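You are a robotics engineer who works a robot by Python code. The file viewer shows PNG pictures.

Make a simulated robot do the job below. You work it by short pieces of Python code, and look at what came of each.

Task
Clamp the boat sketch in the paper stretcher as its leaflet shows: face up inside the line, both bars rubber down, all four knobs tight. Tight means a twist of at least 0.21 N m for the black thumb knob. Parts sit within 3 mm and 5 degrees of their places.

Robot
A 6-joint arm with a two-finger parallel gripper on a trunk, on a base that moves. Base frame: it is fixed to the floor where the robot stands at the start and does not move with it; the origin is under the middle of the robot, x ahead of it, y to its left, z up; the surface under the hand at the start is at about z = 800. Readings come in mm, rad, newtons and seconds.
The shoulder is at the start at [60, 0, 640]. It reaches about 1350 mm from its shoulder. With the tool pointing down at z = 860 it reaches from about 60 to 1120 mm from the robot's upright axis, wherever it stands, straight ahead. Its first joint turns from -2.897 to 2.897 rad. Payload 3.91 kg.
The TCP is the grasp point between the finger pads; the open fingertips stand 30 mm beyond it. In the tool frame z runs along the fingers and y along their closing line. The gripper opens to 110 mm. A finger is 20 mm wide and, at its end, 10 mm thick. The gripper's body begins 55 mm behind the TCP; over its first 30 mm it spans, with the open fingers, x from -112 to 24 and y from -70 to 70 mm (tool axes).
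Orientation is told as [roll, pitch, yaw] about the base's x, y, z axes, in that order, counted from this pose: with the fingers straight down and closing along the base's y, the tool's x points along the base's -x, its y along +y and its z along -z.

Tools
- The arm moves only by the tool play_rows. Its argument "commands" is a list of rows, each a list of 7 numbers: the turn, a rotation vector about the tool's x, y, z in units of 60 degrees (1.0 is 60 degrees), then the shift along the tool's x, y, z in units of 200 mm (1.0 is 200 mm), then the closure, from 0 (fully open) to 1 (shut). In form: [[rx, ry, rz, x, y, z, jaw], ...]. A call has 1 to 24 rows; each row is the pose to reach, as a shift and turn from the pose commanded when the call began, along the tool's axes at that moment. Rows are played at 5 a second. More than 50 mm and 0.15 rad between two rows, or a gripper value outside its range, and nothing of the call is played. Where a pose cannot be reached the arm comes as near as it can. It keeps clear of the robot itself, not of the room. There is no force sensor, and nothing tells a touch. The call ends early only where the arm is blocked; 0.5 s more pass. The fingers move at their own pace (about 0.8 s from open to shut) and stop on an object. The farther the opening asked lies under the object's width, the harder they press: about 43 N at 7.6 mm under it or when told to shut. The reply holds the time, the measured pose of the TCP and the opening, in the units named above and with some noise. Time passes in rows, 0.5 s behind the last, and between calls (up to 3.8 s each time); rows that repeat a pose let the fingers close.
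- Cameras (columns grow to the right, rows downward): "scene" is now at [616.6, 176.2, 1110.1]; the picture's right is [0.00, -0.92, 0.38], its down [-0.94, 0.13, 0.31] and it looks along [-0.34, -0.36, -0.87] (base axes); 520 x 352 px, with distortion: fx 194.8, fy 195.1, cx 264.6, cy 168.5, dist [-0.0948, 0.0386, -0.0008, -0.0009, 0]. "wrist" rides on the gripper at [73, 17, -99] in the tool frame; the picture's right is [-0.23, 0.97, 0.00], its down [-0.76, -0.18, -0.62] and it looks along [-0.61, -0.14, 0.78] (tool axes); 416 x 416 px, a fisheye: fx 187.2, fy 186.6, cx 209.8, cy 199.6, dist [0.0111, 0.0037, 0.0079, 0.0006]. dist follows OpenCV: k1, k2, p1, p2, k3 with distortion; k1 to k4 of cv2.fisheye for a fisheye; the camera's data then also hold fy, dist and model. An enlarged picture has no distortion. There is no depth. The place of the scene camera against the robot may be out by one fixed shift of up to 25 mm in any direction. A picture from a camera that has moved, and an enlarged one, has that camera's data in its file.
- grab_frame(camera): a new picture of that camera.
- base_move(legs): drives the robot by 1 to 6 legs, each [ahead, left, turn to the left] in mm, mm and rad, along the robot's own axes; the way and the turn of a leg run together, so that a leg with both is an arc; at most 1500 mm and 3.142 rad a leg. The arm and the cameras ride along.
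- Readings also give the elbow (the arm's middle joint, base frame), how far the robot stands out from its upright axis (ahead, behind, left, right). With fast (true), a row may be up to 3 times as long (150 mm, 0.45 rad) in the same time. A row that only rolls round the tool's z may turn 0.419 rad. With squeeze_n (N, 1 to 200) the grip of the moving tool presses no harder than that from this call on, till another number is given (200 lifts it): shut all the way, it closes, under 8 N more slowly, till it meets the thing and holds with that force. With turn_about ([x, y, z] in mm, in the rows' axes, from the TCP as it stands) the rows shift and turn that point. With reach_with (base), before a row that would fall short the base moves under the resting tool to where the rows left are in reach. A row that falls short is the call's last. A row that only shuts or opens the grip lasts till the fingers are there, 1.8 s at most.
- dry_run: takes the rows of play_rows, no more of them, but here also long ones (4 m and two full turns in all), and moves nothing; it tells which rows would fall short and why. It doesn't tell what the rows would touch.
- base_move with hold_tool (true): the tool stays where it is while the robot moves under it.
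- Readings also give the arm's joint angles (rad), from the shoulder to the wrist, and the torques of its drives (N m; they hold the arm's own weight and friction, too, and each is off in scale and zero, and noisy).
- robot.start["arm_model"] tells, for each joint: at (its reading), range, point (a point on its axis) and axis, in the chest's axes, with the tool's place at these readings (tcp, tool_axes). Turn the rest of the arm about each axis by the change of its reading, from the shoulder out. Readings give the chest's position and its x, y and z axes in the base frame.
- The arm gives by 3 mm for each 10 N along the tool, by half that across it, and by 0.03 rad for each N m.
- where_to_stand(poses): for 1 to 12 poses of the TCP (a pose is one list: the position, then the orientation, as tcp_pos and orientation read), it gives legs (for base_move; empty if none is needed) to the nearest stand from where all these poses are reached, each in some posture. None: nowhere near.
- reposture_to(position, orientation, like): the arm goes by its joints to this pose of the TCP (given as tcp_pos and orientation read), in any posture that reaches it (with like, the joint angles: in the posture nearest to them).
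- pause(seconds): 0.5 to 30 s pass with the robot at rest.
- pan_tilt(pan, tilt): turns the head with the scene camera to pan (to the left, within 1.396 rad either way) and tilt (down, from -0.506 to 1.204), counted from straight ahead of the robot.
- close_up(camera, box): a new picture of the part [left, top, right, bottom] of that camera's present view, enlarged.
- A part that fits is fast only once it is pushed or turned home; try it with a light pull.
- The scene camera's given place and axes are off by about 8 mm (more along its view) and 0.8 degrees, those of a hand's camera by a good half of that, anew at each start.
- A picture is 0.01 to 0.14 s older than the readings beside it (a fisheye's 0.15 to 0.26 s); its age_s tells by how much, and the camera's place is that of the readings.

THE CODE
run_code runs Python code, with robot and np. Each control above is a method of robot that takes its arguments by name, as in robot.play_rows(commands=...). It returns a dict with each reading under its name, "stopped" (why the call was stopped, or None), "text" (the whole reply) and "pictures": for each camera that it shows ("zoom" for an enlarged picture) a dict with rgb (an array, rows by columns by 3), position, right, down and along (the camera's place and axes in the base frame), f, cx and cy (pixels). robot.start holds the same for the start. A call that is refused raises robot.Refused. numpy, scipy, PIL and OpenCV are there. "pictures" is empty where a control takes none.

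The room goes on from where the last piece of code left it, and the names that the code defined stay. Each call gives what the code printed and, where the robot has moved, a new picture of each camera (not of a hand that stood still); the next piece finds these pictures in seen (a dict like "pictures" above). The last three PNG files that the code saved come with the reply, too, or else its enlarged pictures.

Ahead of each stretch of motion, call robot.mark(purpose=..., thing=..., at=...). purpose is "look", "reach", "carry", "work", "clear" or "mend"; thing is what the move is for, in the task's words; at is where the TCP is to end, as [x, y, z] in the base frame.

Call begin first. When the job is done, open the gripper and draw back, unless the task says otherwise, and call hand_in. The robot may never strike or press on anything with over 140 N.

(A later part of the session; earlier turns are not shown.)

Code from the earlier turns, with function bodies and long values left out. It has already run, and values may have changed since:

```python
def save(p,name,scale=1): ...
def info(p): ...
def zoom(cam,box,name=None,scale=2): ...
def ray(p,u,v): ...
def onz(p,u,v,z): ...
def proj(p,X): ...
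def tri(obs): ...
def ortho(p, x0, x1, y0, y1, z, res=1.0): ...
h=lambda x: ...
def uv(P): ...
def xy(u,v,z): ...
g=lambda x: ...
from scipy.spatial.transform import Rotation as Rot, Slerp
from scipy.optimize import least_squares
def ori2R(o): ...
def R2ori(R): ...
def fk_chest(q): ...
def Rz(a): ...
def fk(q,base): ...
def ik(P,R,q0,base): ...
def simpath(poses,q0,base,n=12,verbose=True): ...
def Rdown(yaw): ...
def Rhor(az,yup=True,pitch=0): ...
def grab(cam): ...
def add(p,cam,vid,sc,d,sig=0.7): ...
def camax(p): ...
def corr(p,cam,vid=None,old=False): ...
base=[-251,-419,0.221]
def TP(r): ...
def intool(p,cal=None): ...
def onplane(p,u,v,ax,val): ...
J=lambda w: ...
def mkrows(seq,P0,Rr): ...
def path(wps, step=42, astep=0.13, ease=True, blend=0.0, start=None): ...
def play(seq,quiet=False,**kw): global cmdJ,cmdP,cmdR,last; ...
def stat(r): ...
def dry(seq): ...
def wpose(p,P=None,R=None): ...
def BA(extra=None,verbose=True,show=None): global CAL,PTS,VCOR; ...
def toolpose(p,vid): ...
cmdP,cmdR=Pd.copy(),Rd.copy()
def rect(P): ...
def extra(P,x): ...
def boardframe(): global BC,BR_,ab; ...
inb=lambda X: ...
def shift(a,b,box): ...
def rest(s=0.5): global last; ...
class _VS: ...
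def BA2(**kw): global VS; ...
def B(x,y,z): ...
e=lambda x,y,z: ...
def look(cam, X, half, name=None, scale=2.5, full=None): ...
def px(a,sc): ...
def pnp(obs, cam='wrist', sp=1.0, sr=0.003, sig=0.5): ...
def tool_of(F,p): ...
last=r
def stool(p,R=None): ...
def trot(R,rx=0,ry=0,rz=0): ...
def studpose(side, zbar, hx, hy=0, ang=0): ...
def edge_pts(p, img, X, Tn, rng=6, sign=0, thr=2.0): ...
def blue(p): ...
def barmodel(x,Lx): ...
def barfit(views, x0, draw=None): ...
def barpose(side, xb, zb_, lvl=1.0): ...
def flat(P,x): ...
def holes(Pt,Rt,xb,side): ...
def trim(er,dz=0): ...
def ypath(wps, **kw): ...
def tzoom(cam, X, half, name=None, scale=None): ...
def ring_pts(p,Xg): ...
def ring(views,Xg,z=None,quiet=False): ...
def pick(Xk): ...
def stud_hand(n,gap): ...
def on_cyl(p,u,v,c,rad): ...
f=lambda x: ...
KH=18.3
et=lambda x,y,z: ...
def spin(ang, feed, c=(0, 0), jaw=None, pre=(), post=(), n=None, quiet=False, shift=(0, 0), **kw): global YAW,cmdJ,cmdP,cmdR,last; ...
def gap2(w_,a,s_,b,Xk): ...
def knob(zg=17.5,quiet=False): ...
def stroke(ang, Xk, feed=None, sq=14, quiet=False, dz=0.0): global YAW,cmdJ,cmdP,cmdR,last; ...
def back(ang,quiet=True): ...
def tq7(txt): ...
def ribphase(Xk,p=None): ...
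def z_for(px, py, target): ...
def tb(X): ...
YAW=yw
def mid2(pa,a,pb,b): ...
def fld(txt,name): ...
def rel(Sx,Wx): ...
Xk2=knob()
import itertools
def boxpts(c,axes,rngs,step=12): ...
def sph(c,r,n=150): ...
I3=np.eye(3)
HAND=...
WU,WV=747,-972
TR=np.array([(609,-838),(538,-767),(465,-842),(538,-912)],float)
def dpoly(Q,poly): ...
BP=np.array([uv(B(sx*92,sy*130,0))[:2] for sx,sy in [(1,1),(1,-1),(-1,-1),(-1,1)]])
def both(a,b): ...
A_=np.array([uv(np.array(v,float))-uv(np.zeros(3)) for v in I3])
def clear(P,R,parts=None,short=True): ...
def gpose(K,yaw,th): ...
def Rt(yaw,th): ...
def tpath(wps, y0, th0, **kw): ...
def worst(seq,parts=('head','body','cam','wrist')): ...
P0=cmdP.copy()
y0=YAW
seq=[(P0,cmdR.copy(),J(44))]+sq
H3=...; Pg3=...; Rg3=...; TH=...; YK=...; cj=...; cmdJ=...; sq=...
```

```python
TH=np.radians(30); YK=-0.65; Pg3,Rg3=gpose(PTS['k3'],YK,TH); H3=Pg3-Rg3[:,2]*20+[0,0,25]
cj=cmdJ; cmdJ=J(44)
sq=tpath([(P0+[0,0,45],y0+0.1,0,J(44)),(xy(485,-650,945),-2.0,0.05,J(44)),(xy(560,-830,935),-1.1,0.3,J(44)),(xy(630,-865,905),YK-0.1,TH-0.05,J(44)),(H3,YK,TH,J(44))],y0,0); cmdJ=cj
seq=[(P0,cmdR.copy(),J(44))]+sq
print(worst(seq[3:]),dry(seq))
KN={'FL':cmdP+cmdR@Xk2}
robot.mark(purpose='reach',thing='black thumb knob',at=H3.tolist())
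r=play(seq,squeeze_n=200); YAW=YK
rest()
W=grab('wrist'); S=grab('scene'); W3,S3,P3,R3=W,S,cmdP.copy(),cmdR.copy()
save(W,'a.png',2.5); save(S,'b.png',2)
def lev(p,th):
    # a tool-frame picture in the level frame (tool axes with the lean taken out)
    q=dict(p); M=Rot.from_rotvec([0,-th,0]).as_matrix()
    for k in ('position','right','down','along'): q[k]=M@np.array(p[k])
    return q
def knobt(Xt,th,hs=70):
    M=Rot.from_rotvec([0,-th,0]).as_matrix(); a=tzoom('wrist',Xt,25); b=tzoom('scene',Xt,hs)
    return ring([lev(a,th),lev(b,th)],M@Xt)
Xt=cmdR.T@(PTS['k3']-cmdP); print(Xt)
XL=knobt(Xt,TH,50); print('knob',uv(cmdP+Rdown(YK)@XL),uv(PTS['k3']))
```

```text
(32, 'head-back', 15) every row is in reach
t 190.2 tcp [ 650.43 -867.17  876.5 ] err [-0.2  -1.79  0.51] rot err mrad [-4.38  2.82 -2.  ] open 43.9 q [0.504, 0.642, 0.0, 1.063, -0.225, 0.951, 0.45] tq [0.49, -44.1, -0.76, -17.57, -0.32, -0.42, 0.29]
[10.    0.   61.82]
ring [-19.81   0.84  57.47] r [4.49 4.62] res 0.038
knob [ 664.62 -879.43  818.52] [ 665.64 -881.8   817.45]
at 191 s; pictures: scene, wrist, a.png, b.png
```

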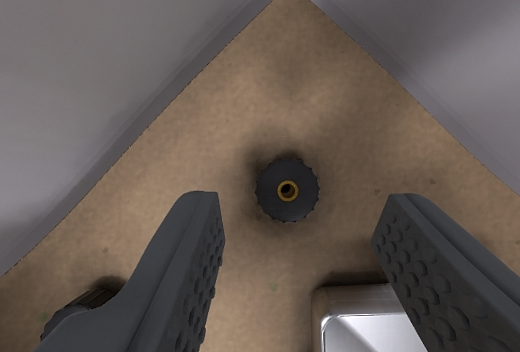

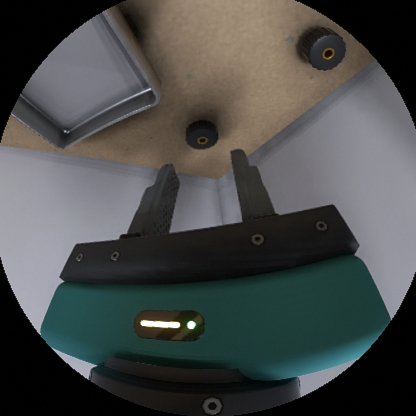

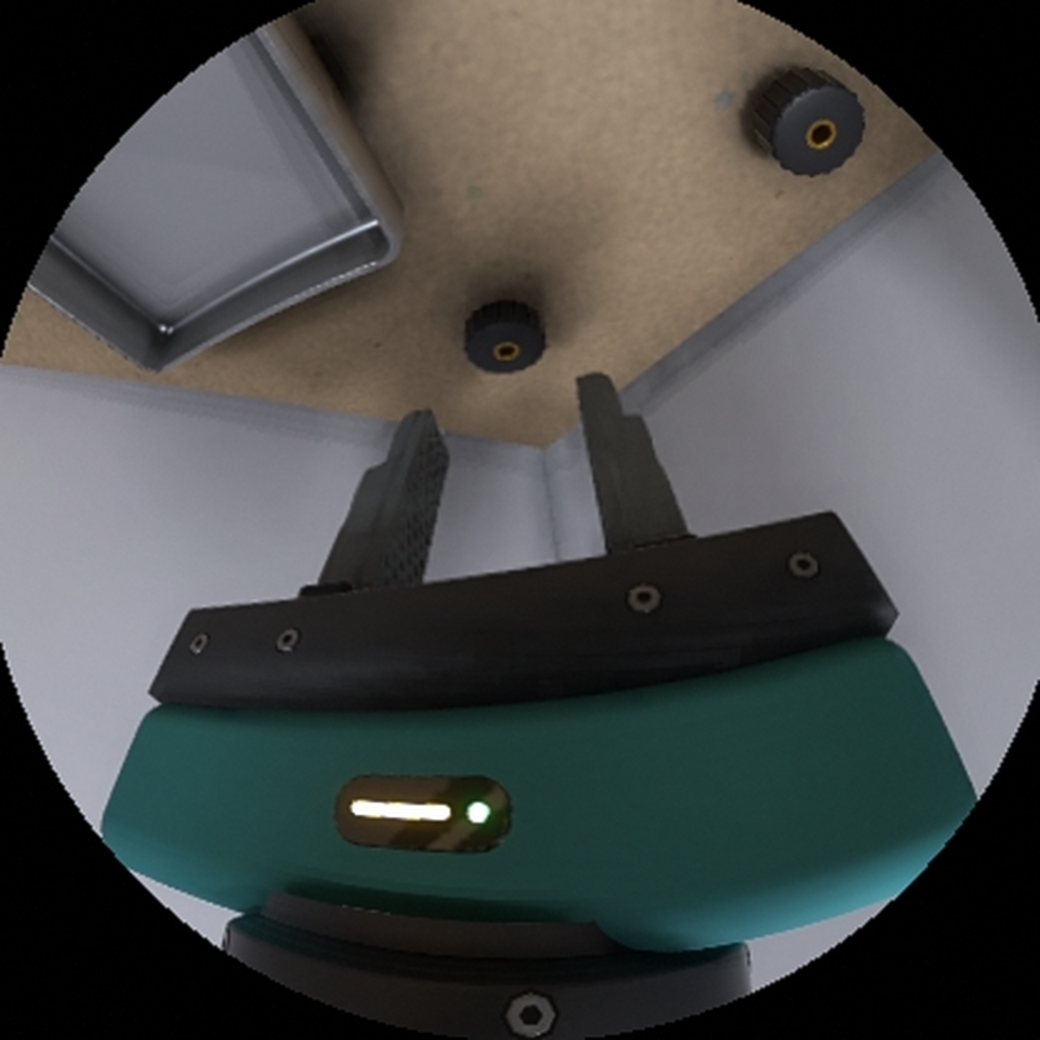

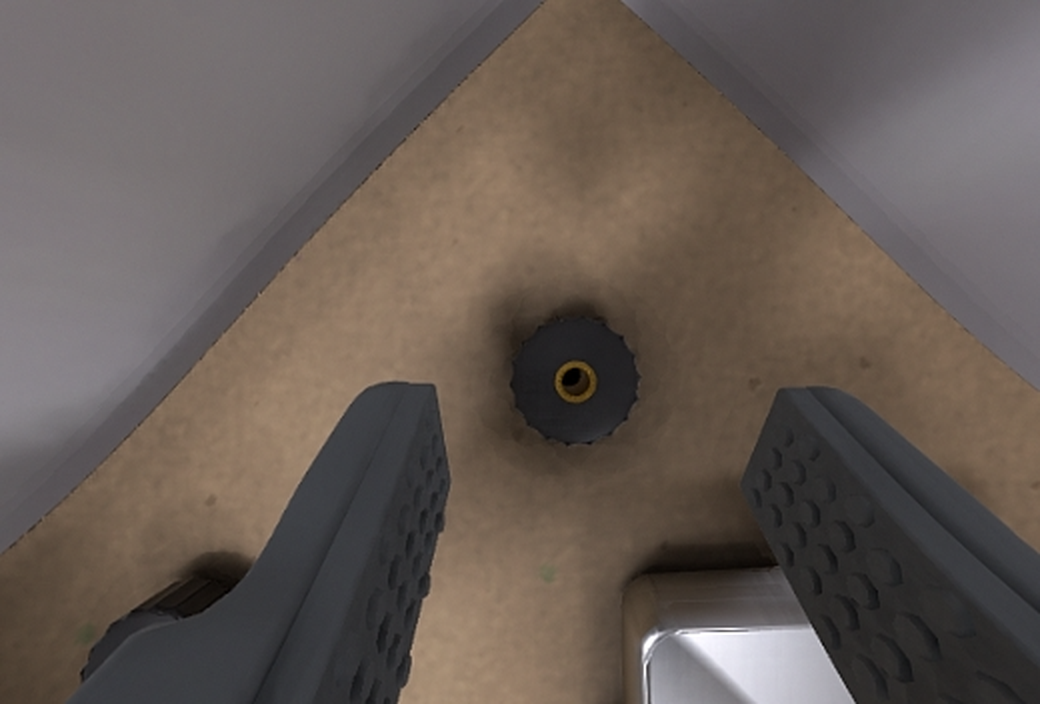

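```python
def spose(p,P=None,R=None):
    P=cmdP if P is None else P; R=cmdR if R is None else R; q=stool(p,R)
    q['position']=P+R@q['position']
    for k in ('right','down','along'): q[k]=R@q[k]
    return q
cw=wpose(W); cs=spose(S)
for a in [(540,4),(260,294),(2,551),(625,2),(1036,388)]: print('scene edge',uv(onz(cs,h(a[0]),h(a[1]),800.2)))
for a in [(545,447),(940,153),(625,387),(2,365),(400,422)]: print('wrist edge',uv(onz(cw,g(a[0]),g(a[1]),800.2)))
for a in [(400,255),(160,370)]: print('tray',uv(onz(cw,g(a[0]),g(a[1]),826)))
z4=zoom('wrist',[300,22,356,78],'a.png',2)
q4=ring_pts(wpose(z4),PTS['k4']) if False else None
zc=zoom('wrist',[195,160,255,230],'b.png',2)
print('k4',uv(onz(cw,g(821),g(133),818.5)))
```

```text
scene edge [ 742.2  -950.38  800.2 ]
scene edge [ 744.03 -835.39  800.2 ]
scene edge [ 746.93 -731.92  800.2 ]
scene edge [ 724.8  -967.14  800.2 ]
scene edge [ 569.02 -964.1   800.2 ]
wrist edge [ 738.21 -963.49  800.2 ]
wrist edge [ 747.67 -725.03  800.2 ]
wrist edge [ 741.88 -896.87  800.2 ]
wrist edge [ 447.12 -961.78  800.2 ]
wrist edge [ 651.91 -964.61  800.2 ]
tray [ 613.86 -846.83  826.  ]
tray [ 545.57 -914.87  826.  ]
k4 [ 689.5  -759.53  818.5 ]
at 191 s; pictures: a.png, b.png
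```

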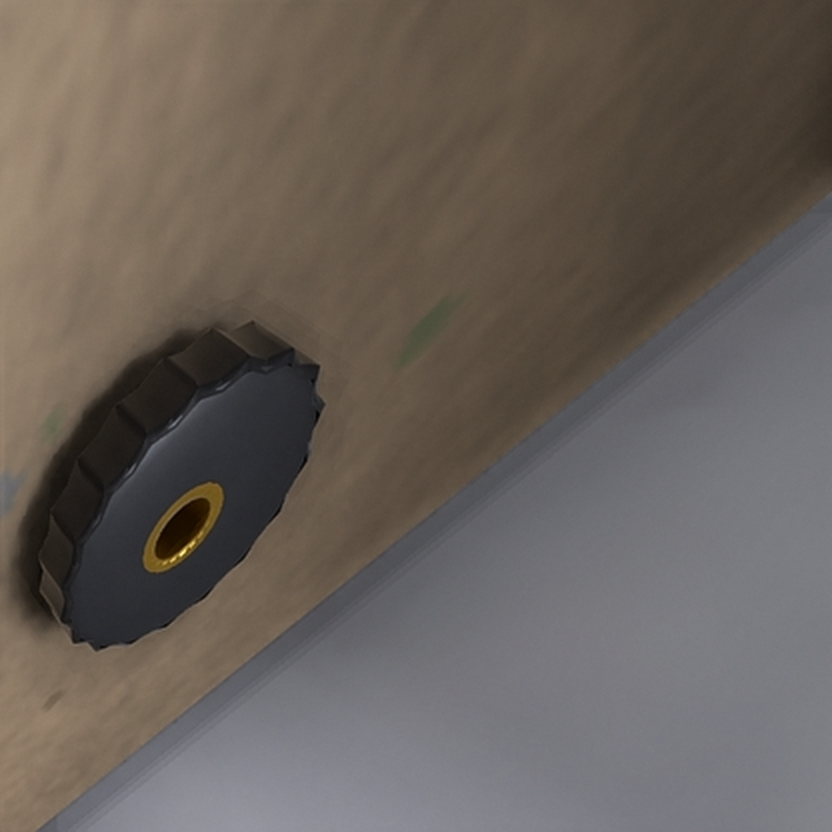

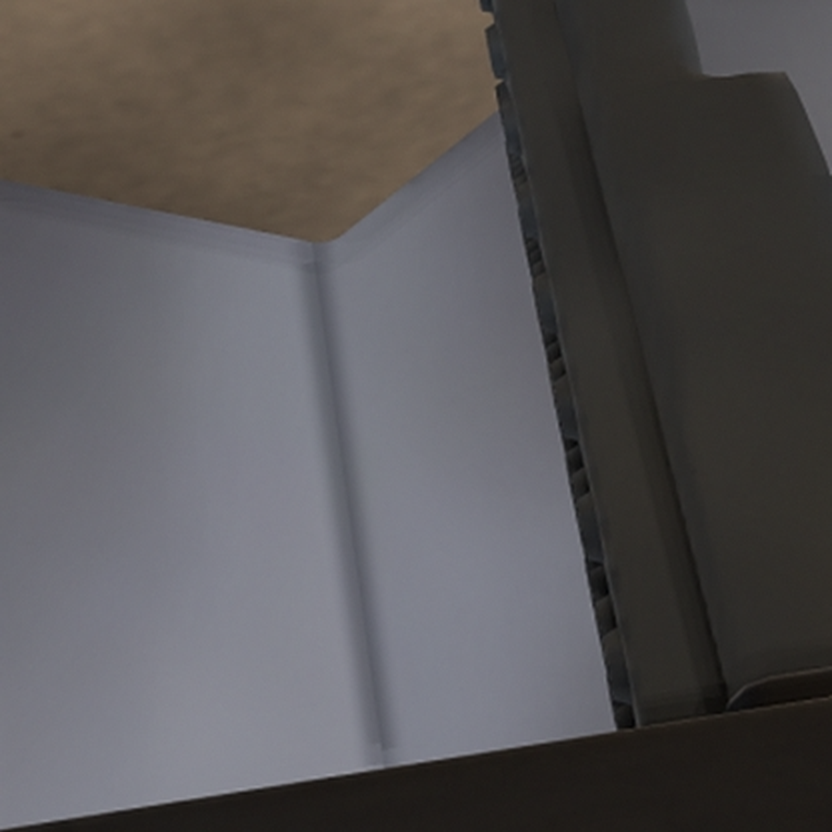

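```python
WALLV=[(cw['position'].copy(),ray(wpose(zc),h(345),h(500))[1])]
PTS['k4']=onz(cw,g(821),g(133),818.5)
def pickt(K,yaw,th):
    Pk,Rk=gpose(K,yaw,th); D=cmdP-Pk
    robot.mark(purpose='reach',thing='black thumb knob',at=Pk.tolist())
    r=play([(Pk+D*0.55,Rk,J(42)),(Pk+D*0.16,Rk,J(39)),(Pk,Rk,J(38)),(Pk,Rk,1.0)])
    assert 26<r['opening']<31.5, r['opening']
    return Pk
K3=cmdP+Rdown(YK)@XL; print(clear(*gpose(K3,YK,TH)))
Pk=pickt(K3,YK,TH)
rest(); W=grab('wrist'); S=grab('scene')
Xt=cmdR.T@(K3-cmdP); print(Xt,Rdown(YK).T@(K3-cmdP)); XL=knobt(Xt,TH)
a=tzoom('wrist',Xt,30,'a.png'); b=tzoom('scene',Xt,100,'b.png')
```

```text
[('fing-table', 16), ('head-back', 26), ('head-right', 36), ('cam-tray', 37)]
t 192.1 tcp [ 656.55 -870.42  835.2 ] err [ 0.2  -0.02  0.47] rot err mrad [ 0.54  7.88 -2.49] open 28.1 q [0.506, 0.665, 0.0, 1.096, -0.232, 0.899, 0.464] tq [0.05, -44.16, -1.57, -18.67, -0.34, -0.36, 0.38]
[-2.5   0.   20.17] [-12.25   0.    16.22]
ring [-13.29  -0.15  16.68] r [4.35 4.64] res 0.019
at 193 s; pictures: scene, wrist, a.png, b.png
```

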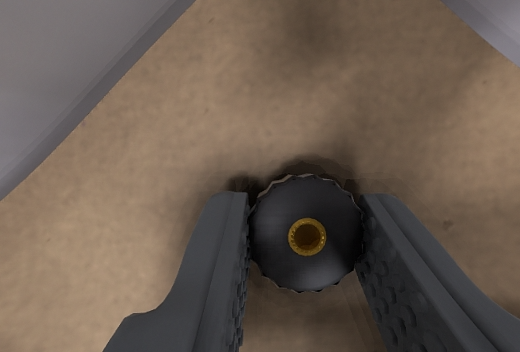

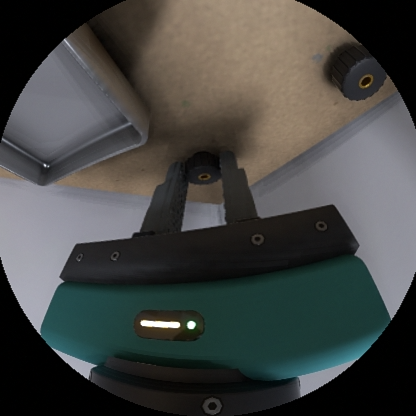

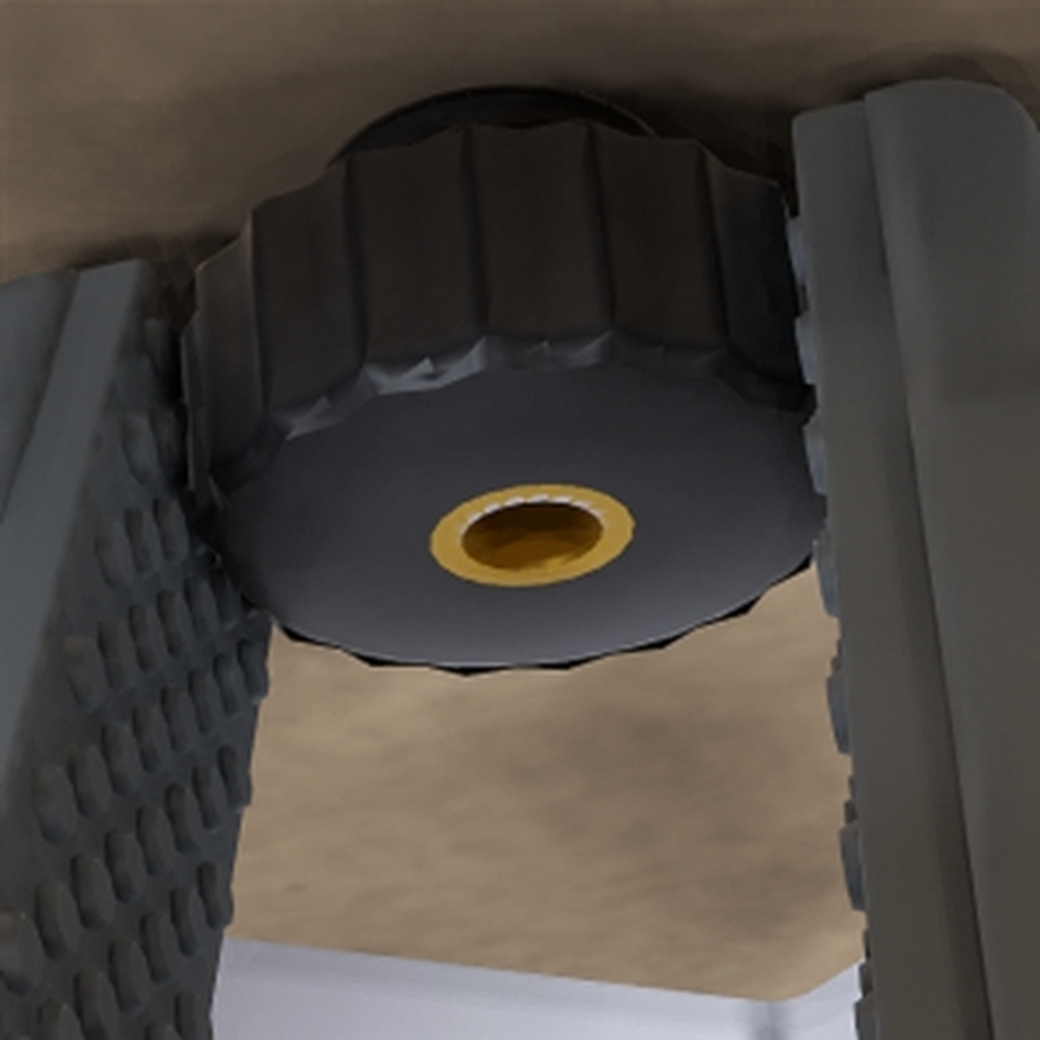

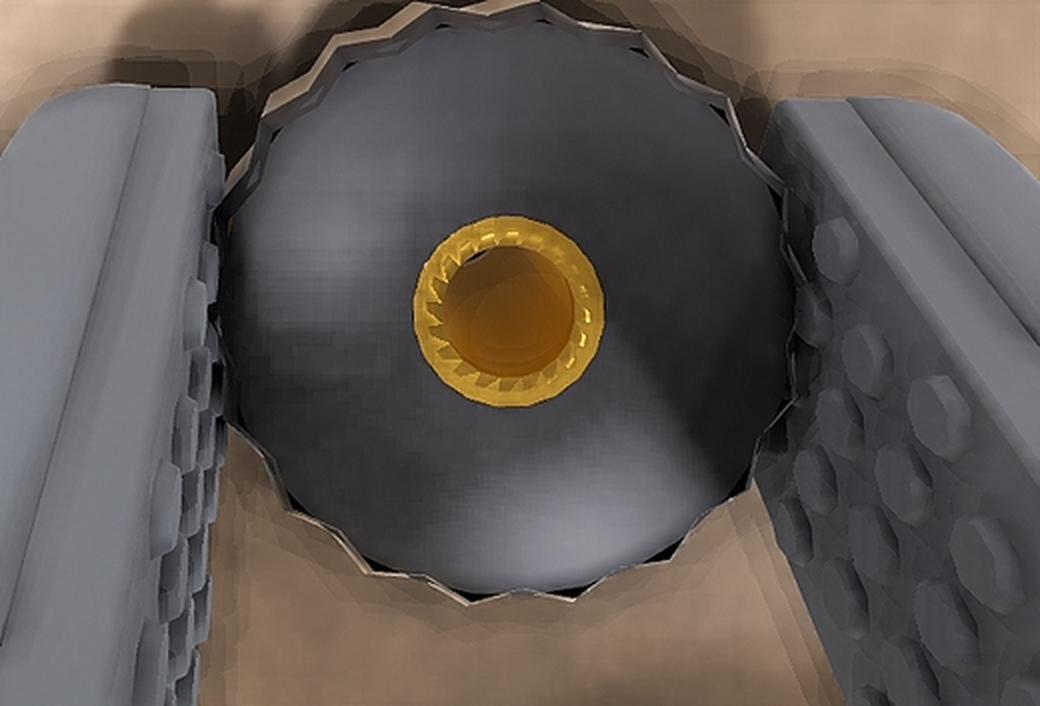

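```python
WALLV.append((wpose(W)['position'].copy(),None)); W3g,P3g,R3g=W,cmdP.copy(),cmdR.copy()
zc2=zoom('wrist',[195,175,255,235],'c.png',2); ZC2=wpose(zc2)
z4b=zoom('wrist',[340,55,392,107],None); Z4B=wpose(z4b); Z4A=wpose(z4,P3,R3)
YS=0.6; Hs=PTS['tNR']+[0,0,20+KH]-Rdown(YS)@XL
sq=tpath([(Pk+xy(-12,0,35)-xy(0,0,0),YK,TH,1.0),(xy(585,-850,905),-0.35,TH,1.0),(xy(400,-720,915),0.45,TH,1.0),(Hs,YS,TH,1.0)],YK,TH)
print(len(sq),worst(sq),dry(sq))
assert worst(sq)[0]>20
robot.mark(purpose='carry',thing='black thumb knob',at=Hs.tolist())
r=play(sq); YAW=YS
rest(); W=grab('wrist'); S=grab('scene')
M=Rot.from_rotvec([0,-TH,0]).as_matrix()
XL=knobt(M.T@XL,TH)
Tt=cmdR.T@(PTS['tNR']-cmdP); print(M@Tt)
w1=lev(tzoom('wrist',Tt,34,'a.png'),TH); s1=lev(tzoom('scene',Tt,110,'b.png'),TH)
```

```text
12 (34, 'head-back', 0) every row is in reach
t 195.5 tcp [ 343.58 -696.05  898.6 ] err [ 0.32 -0.64 -1.85] rot err mrad [-2.48 -0.97 -3.5 ] open 28.1 q [0.665, 0.093, 0.0, 1.834, 0.539, 1.0, -1.293] tq [-0.53, -22.63, -0.47, -17.63, 0.14, -0.03, 0.35]
ring [-12.99  -0.12  16.65] r [4.37 4.62] res 0.023
[-13.29  -0.15  54.98]
at 196 s; pictures: scene, wrist, c.png, a.png, b.png
```

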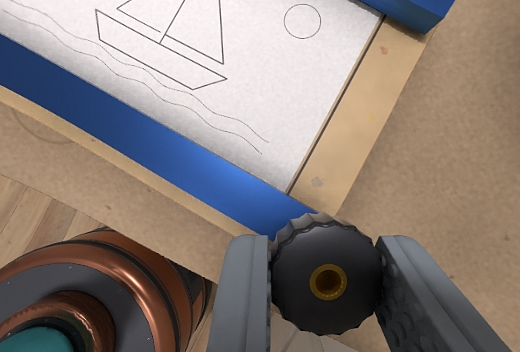

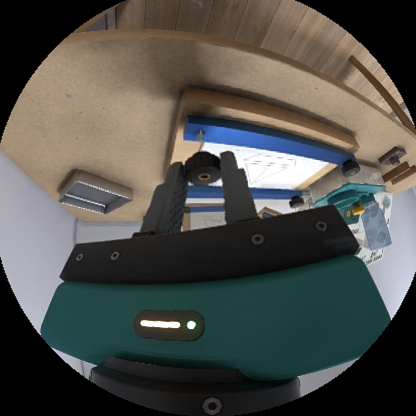

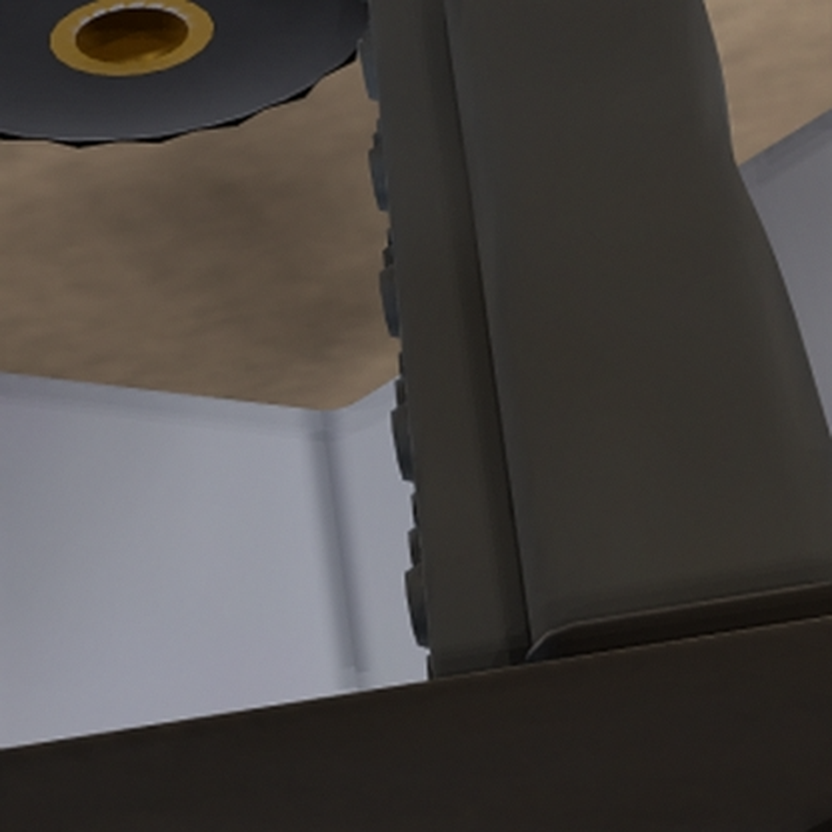

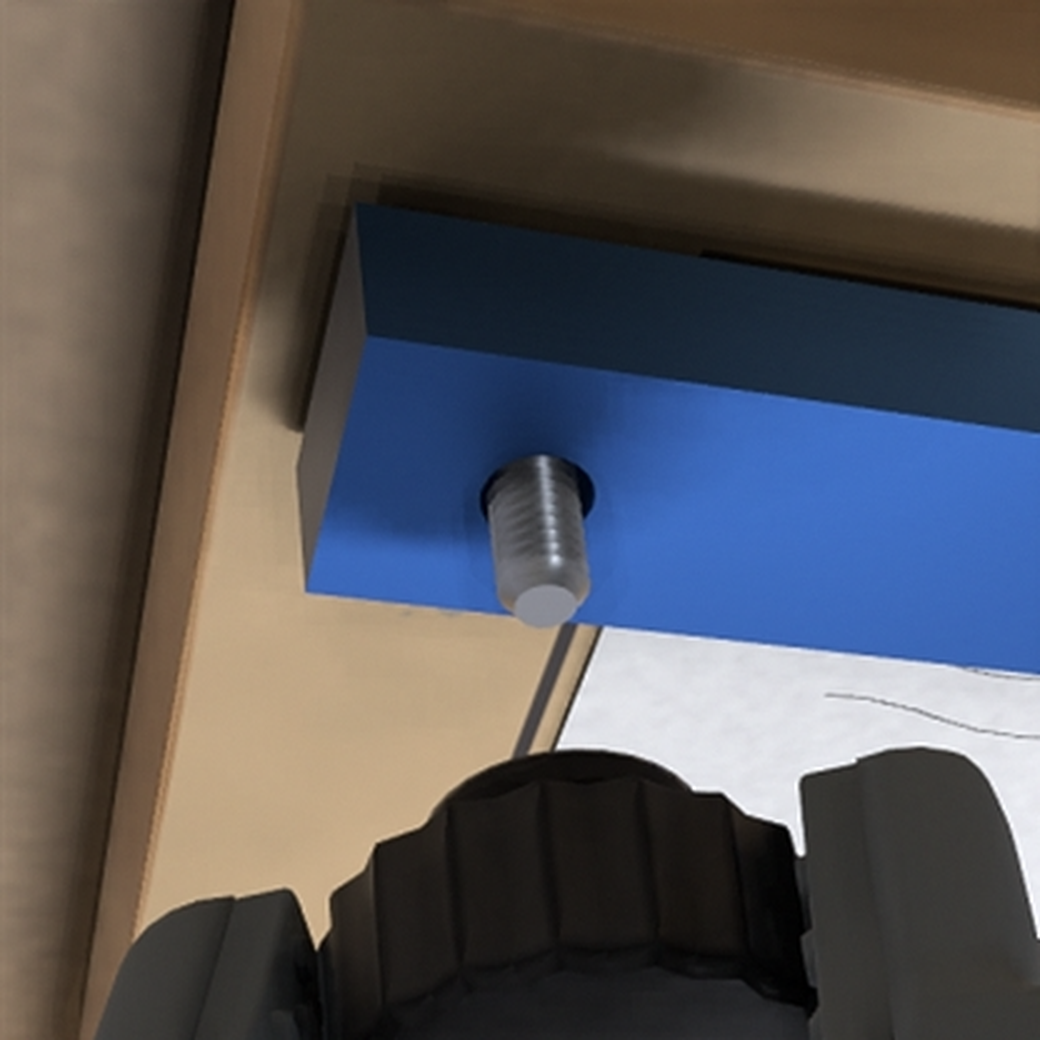

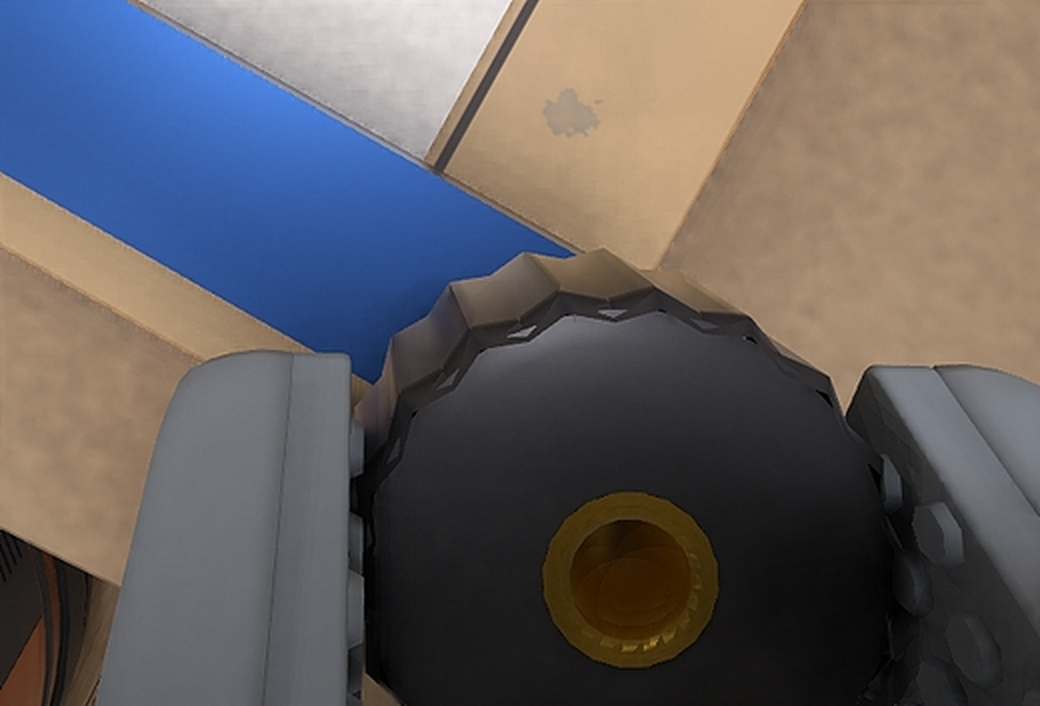

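```python
def linez(pa,A,pb,Bq,z0):
    # height at which a line seen in two pictures coincides
    def f(z):
        a=[onplane(pa,*p,2,z[0])[:2] for p in A]; b=[onplane(pb,*p,2,z[0])[:2] for p in Bq]
        d=a[1]-a[0]; n=np.array([d[1],-d[0]])/np.linalg.norm(d); return [n@(x-a[0]) for x in b]
    s=least_squares(f,[z0]); return s.x[0],s.fun
G=lambda *ps:[(g(a),g(b)) for a,b in ps]; Hh=lambda *ps:[(h(a),h(b)) for a,b in ps]
zb,rs=linez(w1,G((307,592),(1038,673)),s1,Hh((130,3),(575,256)),62.); print('far edge',zb,rs)
zb2,rs=linez(w1,G((368,335),(1038,433)),s1,Hh((2,174),(372,383)),62.); print('near edge',zb2,rs)
for z in (zb,zb2):
    A=onplane(w1,g(368),g(335),2,z); Bq=onplane(w1,g(307),g(592),2,z); print('width',np.linalg.norm(A-Bq),'hole',onplane(w1,g(538),g(497),2,z),'tip',onplane(w1,g(545),g(605),2,z-7.8))
print(XL)
zz=zoom('wrist',[55,200,105,250],'c.png',2); ZC3=wpose(zz)
```

```text
far edge 59.85859761763939 [-0.14  0.14]
near edge 59.811474120132175 [ 0.13 -0.13]
width 21.835946286669657 hole [-12.63   0.78  59.86] tip [-13.31   0.31  52.06]
width 21.82666189749159 hole [-12.58   0.79  59.81] tip [-13.25   0.32  52.01]
[-12.99  -0.12  16.65]
at 196 s; pictures: c.png
```

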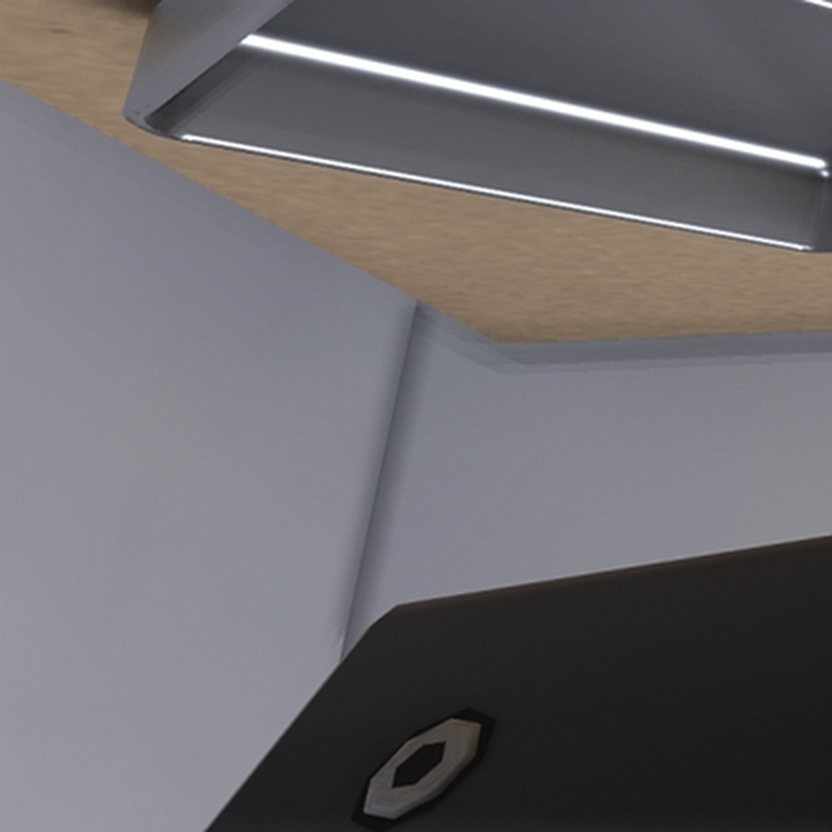

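```python
o1,d1=WALLV[0]; o2,d2=ray(ZC3,h(385),h(450))
t=np.linalg.solve(np.c_[d1[:2],-d2[:2]],(o2-o1)[:2]); print('wall corner',uv(o1+d1*t[0])[:2])
T=np.array([-13.2,0.35,52.03]); CN=onplane(w1,g(368),g(335),2,59.84); off=T-CN
RL=Rdown(YS); Pc,Rc=cmdP.copy(),cmdR.copy()
d=np.array([T[0]-XL[0],T[1]-XL[1],0]); dz=T[2]-(XL[2]+KH)-2.0
r=play([(Pc+RL@(d+[0,0,dz*0.55]),Rc,1.0),(Pc+RL@(d+[0,0,dz]),Rc,1.0)])
rest(); W=grab('wrist'); S=grab('scene')
XL=knobt(M.T@XL,TH)
Tt=M.T@(T-d-[0,0,dz])
w1=lev(tzoom('wrist',Tt,34,'a.png'),TH); s1=lev(tzoom('scene',Tt+[0,15,0],130,'b.png'),TH)
```

```text
wall corner [ 760.76 -997.82]
t 196.8 tcp [ 342.03 -694.55  883.7 ] err [-1.24  0.35 -1.67] rot err mrad [-1.05  0.01 -2.5 ] open 28.1 q [0.665, 0.099, 0.0, 1.854, 0.548, 0.977, -1.307] tq [-0.97, -22.42, -1.01, -18.0, 0.26, -0.07, 0.28]
ring [-12.98  -0.11  16.63] r [4.4  4.61] res 0.029
at 197 s; pictures: scene, wrist, a.png, b.png
```

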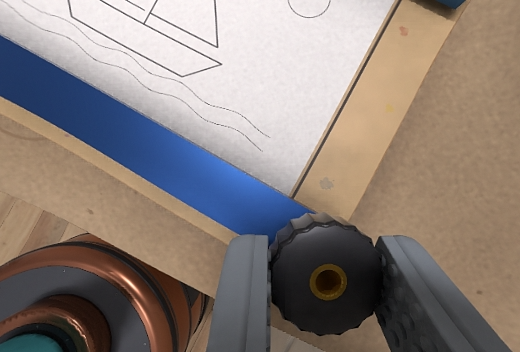

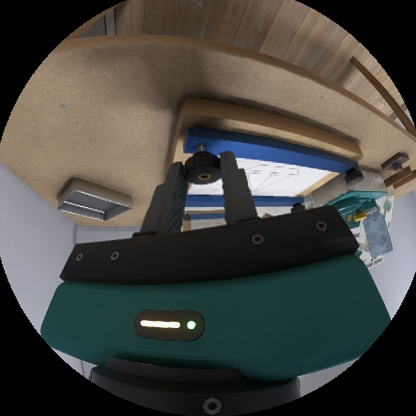

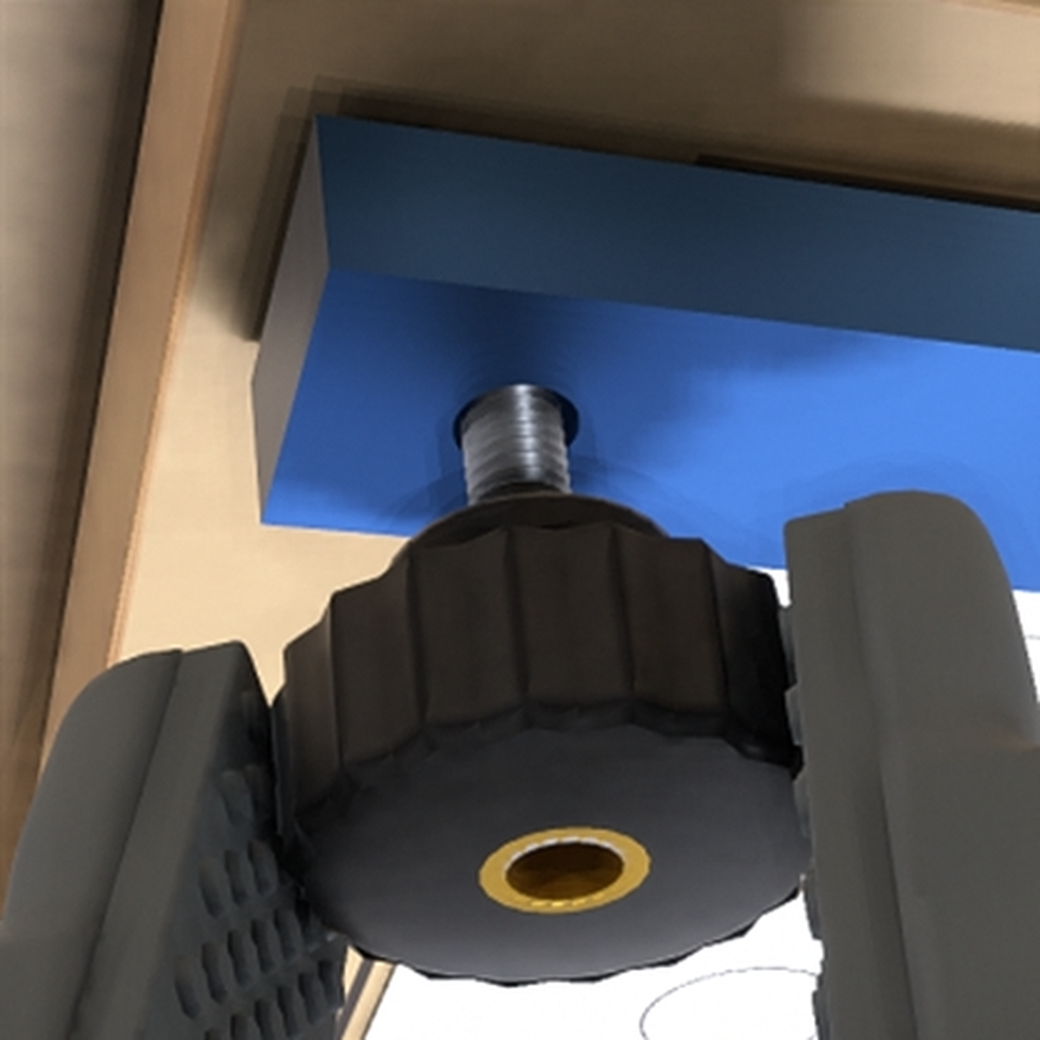

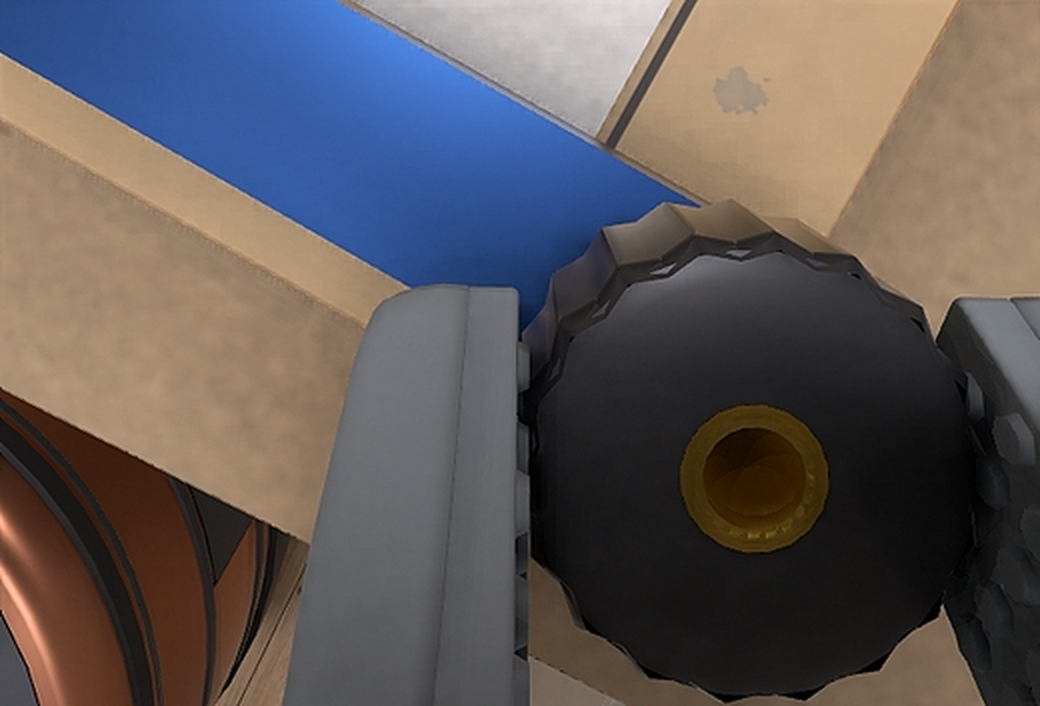

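```python
zb,rs=linez(w1,G((329,266),(1038,353)),s1,Hh((2,55),(410,287)),45.); print('near edge',zb,rs)
zb2,rs=linez(w1,G((262,523),(1038,591)),s1,Hh((343,3),(695,204)),45.); print('far edge',zb2,rs)
zb=(zb+zb2)/2; CN1=onplane(w1,g(329),g(266),2,zb); T1=CN1+off; gp=zb-XL[2]-KH; print('tip',T1,'knob',XL,'gap',gp)
d=np.array([T1[0]-XL[0],T1[1]-XL[1],0]); assert np.linalg.norm(d)<1.5
Pc=cmdP.copy(); dz=gp-2.6
r=play([(Pc+RL@(d+[0,0,dz*0.3]),Rc,1.0),(Pc+RL@(d+[0,0,dz*0.72]),Rc,1.0),(Pc+RL@(d+[0,0,dz]),Rc,1.0)])
rest(); W=grab('wrist'); S=grab('scene')
XL=knobt(M.T@XL,TH)
Tt=M.T@(T1-d-[0,0,dz-6])
w1=lev(tzoom('wrist',Tt,34,'a.png'),TH); s1=lev(tzoom('scene',Tt+[0,15,0],130,'b.png'),TH)
```

```text
near edge 45.32904344572976 [ 0.18 -0.18]
far edge 45.51400361458895 [-0.13  0.13]
tip [-13.23  -0.37  37.61] knob [-12.98  -0.11  16.63] gap 10.489476691200373
t 198.3 tcp [ 343.77 -695.58  876.7 ] err [ 0.18 -0.54 -0.78] rot err mrad [-3.91 -1.95 -4.5 ] open 28.1 q [0.663, 0.103, 0.0, 1.862, 0.55, 0.965, -1.314] tq [-0.94, -22.19, -0.83, -18.82, 0.35, 0.14, 0.42]
ring [-12.98  -0.1   16.66] r [4.39 4.62] res 0.024
at 199 s; pictures: scene, wrist, a.png, b.png
```

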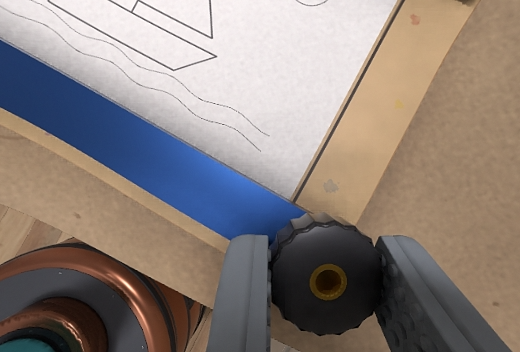

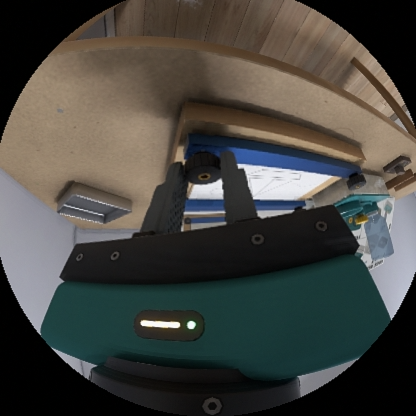

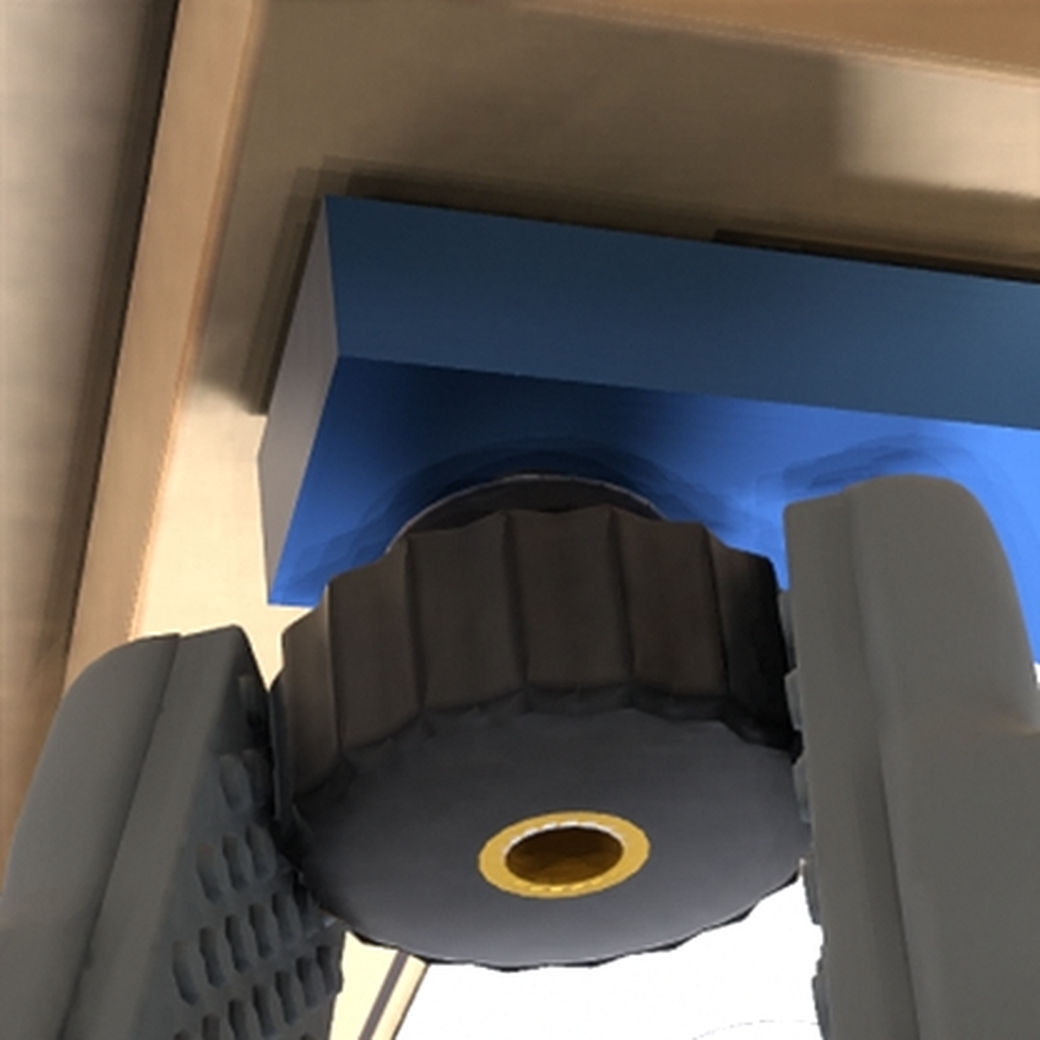

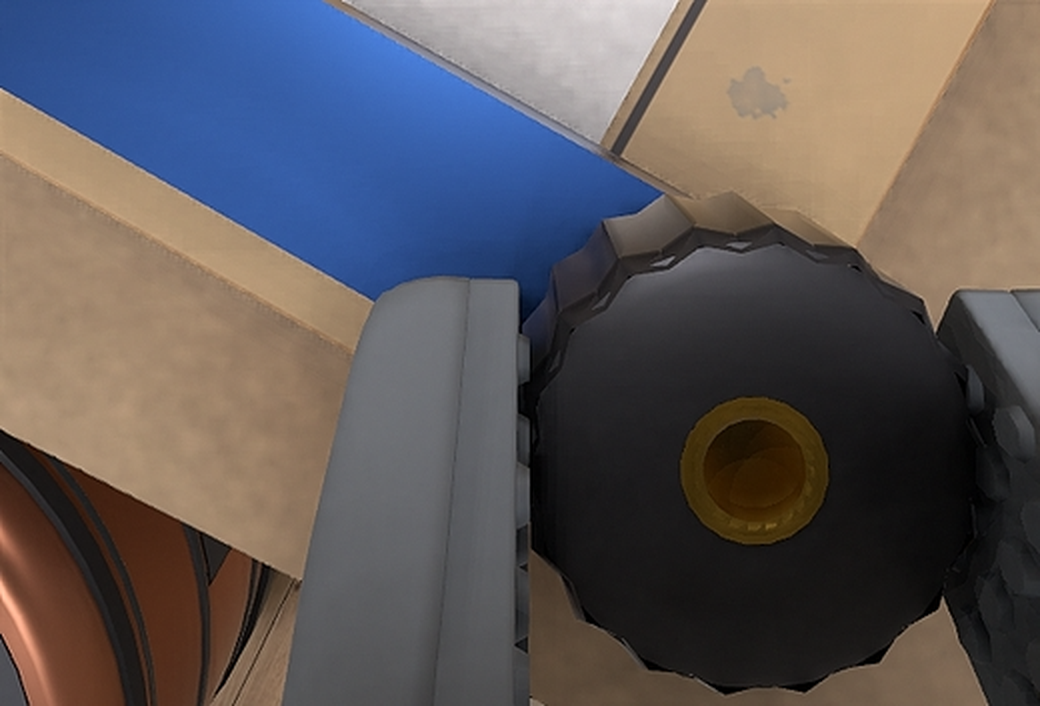

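```python
zb,rs=linez(w1,G((339,354),(1038,432)),s1,Hh((2,90),(372,301)),39.); gp=zb-XL[2]-KH; CN2=onplane(w1,g(339),g(354),2,zb); print('gap',gp,'tip',CN2+off,XL)
assert gp<4.3
def start_and_upright(XL,ys,th,stud,turn=0.6):
    global cmdP,cmdR,cmdJ,YAW,last
    K=cmdP+Rdown(ys)@XL
    robot.mark(purpose='work',thing='black thumb knob',at=(K+[0,0,17]).tolist())
    n=5; sq=[(K-[0,0,0.4*k/n]-Rdown(ys-turn*k/n)@XL,Rt(ys-turn*k/n,th),1.0) for k in range(1,n+1)]
    y1=ys-turn; K1=K+[0,0,0.7]
    sq.append((sq[-1][0],sq[-1][1],J(38)))
    for k in range(1,5):
        f=k/4; sq.append((K1-Rdown(y1)@(XL*(1-f)+np.array([0,0,17.5])*f),Rt(y1,th*(1-f)),J(38)))
    qs,_=ik(sq[-1][0],Rdown(0),[0.2,0.1,0,1.7,0,1.2,0],base); y2=qs[6]+2.85; m=int(np.ceil((y2-y1)/0.41))
    sq+=[(sq[-1][0],Rdown(y1+(y2-y1)*k/m),J(38)) for k in range(1,m+1)]
    print(dry(sq)); r=play(sq); YAW=y2; return r
r=start_and_upright(XL,YS,TH,'NR')
rest(); W=grab('wrist'); S=grab('scene'); Xk=knob()
wS=tzoom('wrist',[0,0,30],45,'a.png'); sS=tzoom('scene',[0,0,36],130,'b.png')
```

```text
gap 2.9377426060222085 tip [-12.36  -0.01  30.08] [-12.98  -0.1   16.66]
every row is in reach
t 202.9 tcp [ 355.66 -690.52  878.3 ] err [ 0.18 -0.69 -0.72] rot err mrad [ 6.92 -2.25  2.83] open 38.2 q [0.524, 0.197, 0.0, 1.688, 0.007, 1.255, -2.857] tq [0.13, -26.73, -1.67, -16.35, -0.23, 0.18, 0.36]
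ring [ 0.02 -0.47 18.62] r [4.57 4.45] res 0.042
at 203 s; pictures: scene, wrist, a.png, b.png
```

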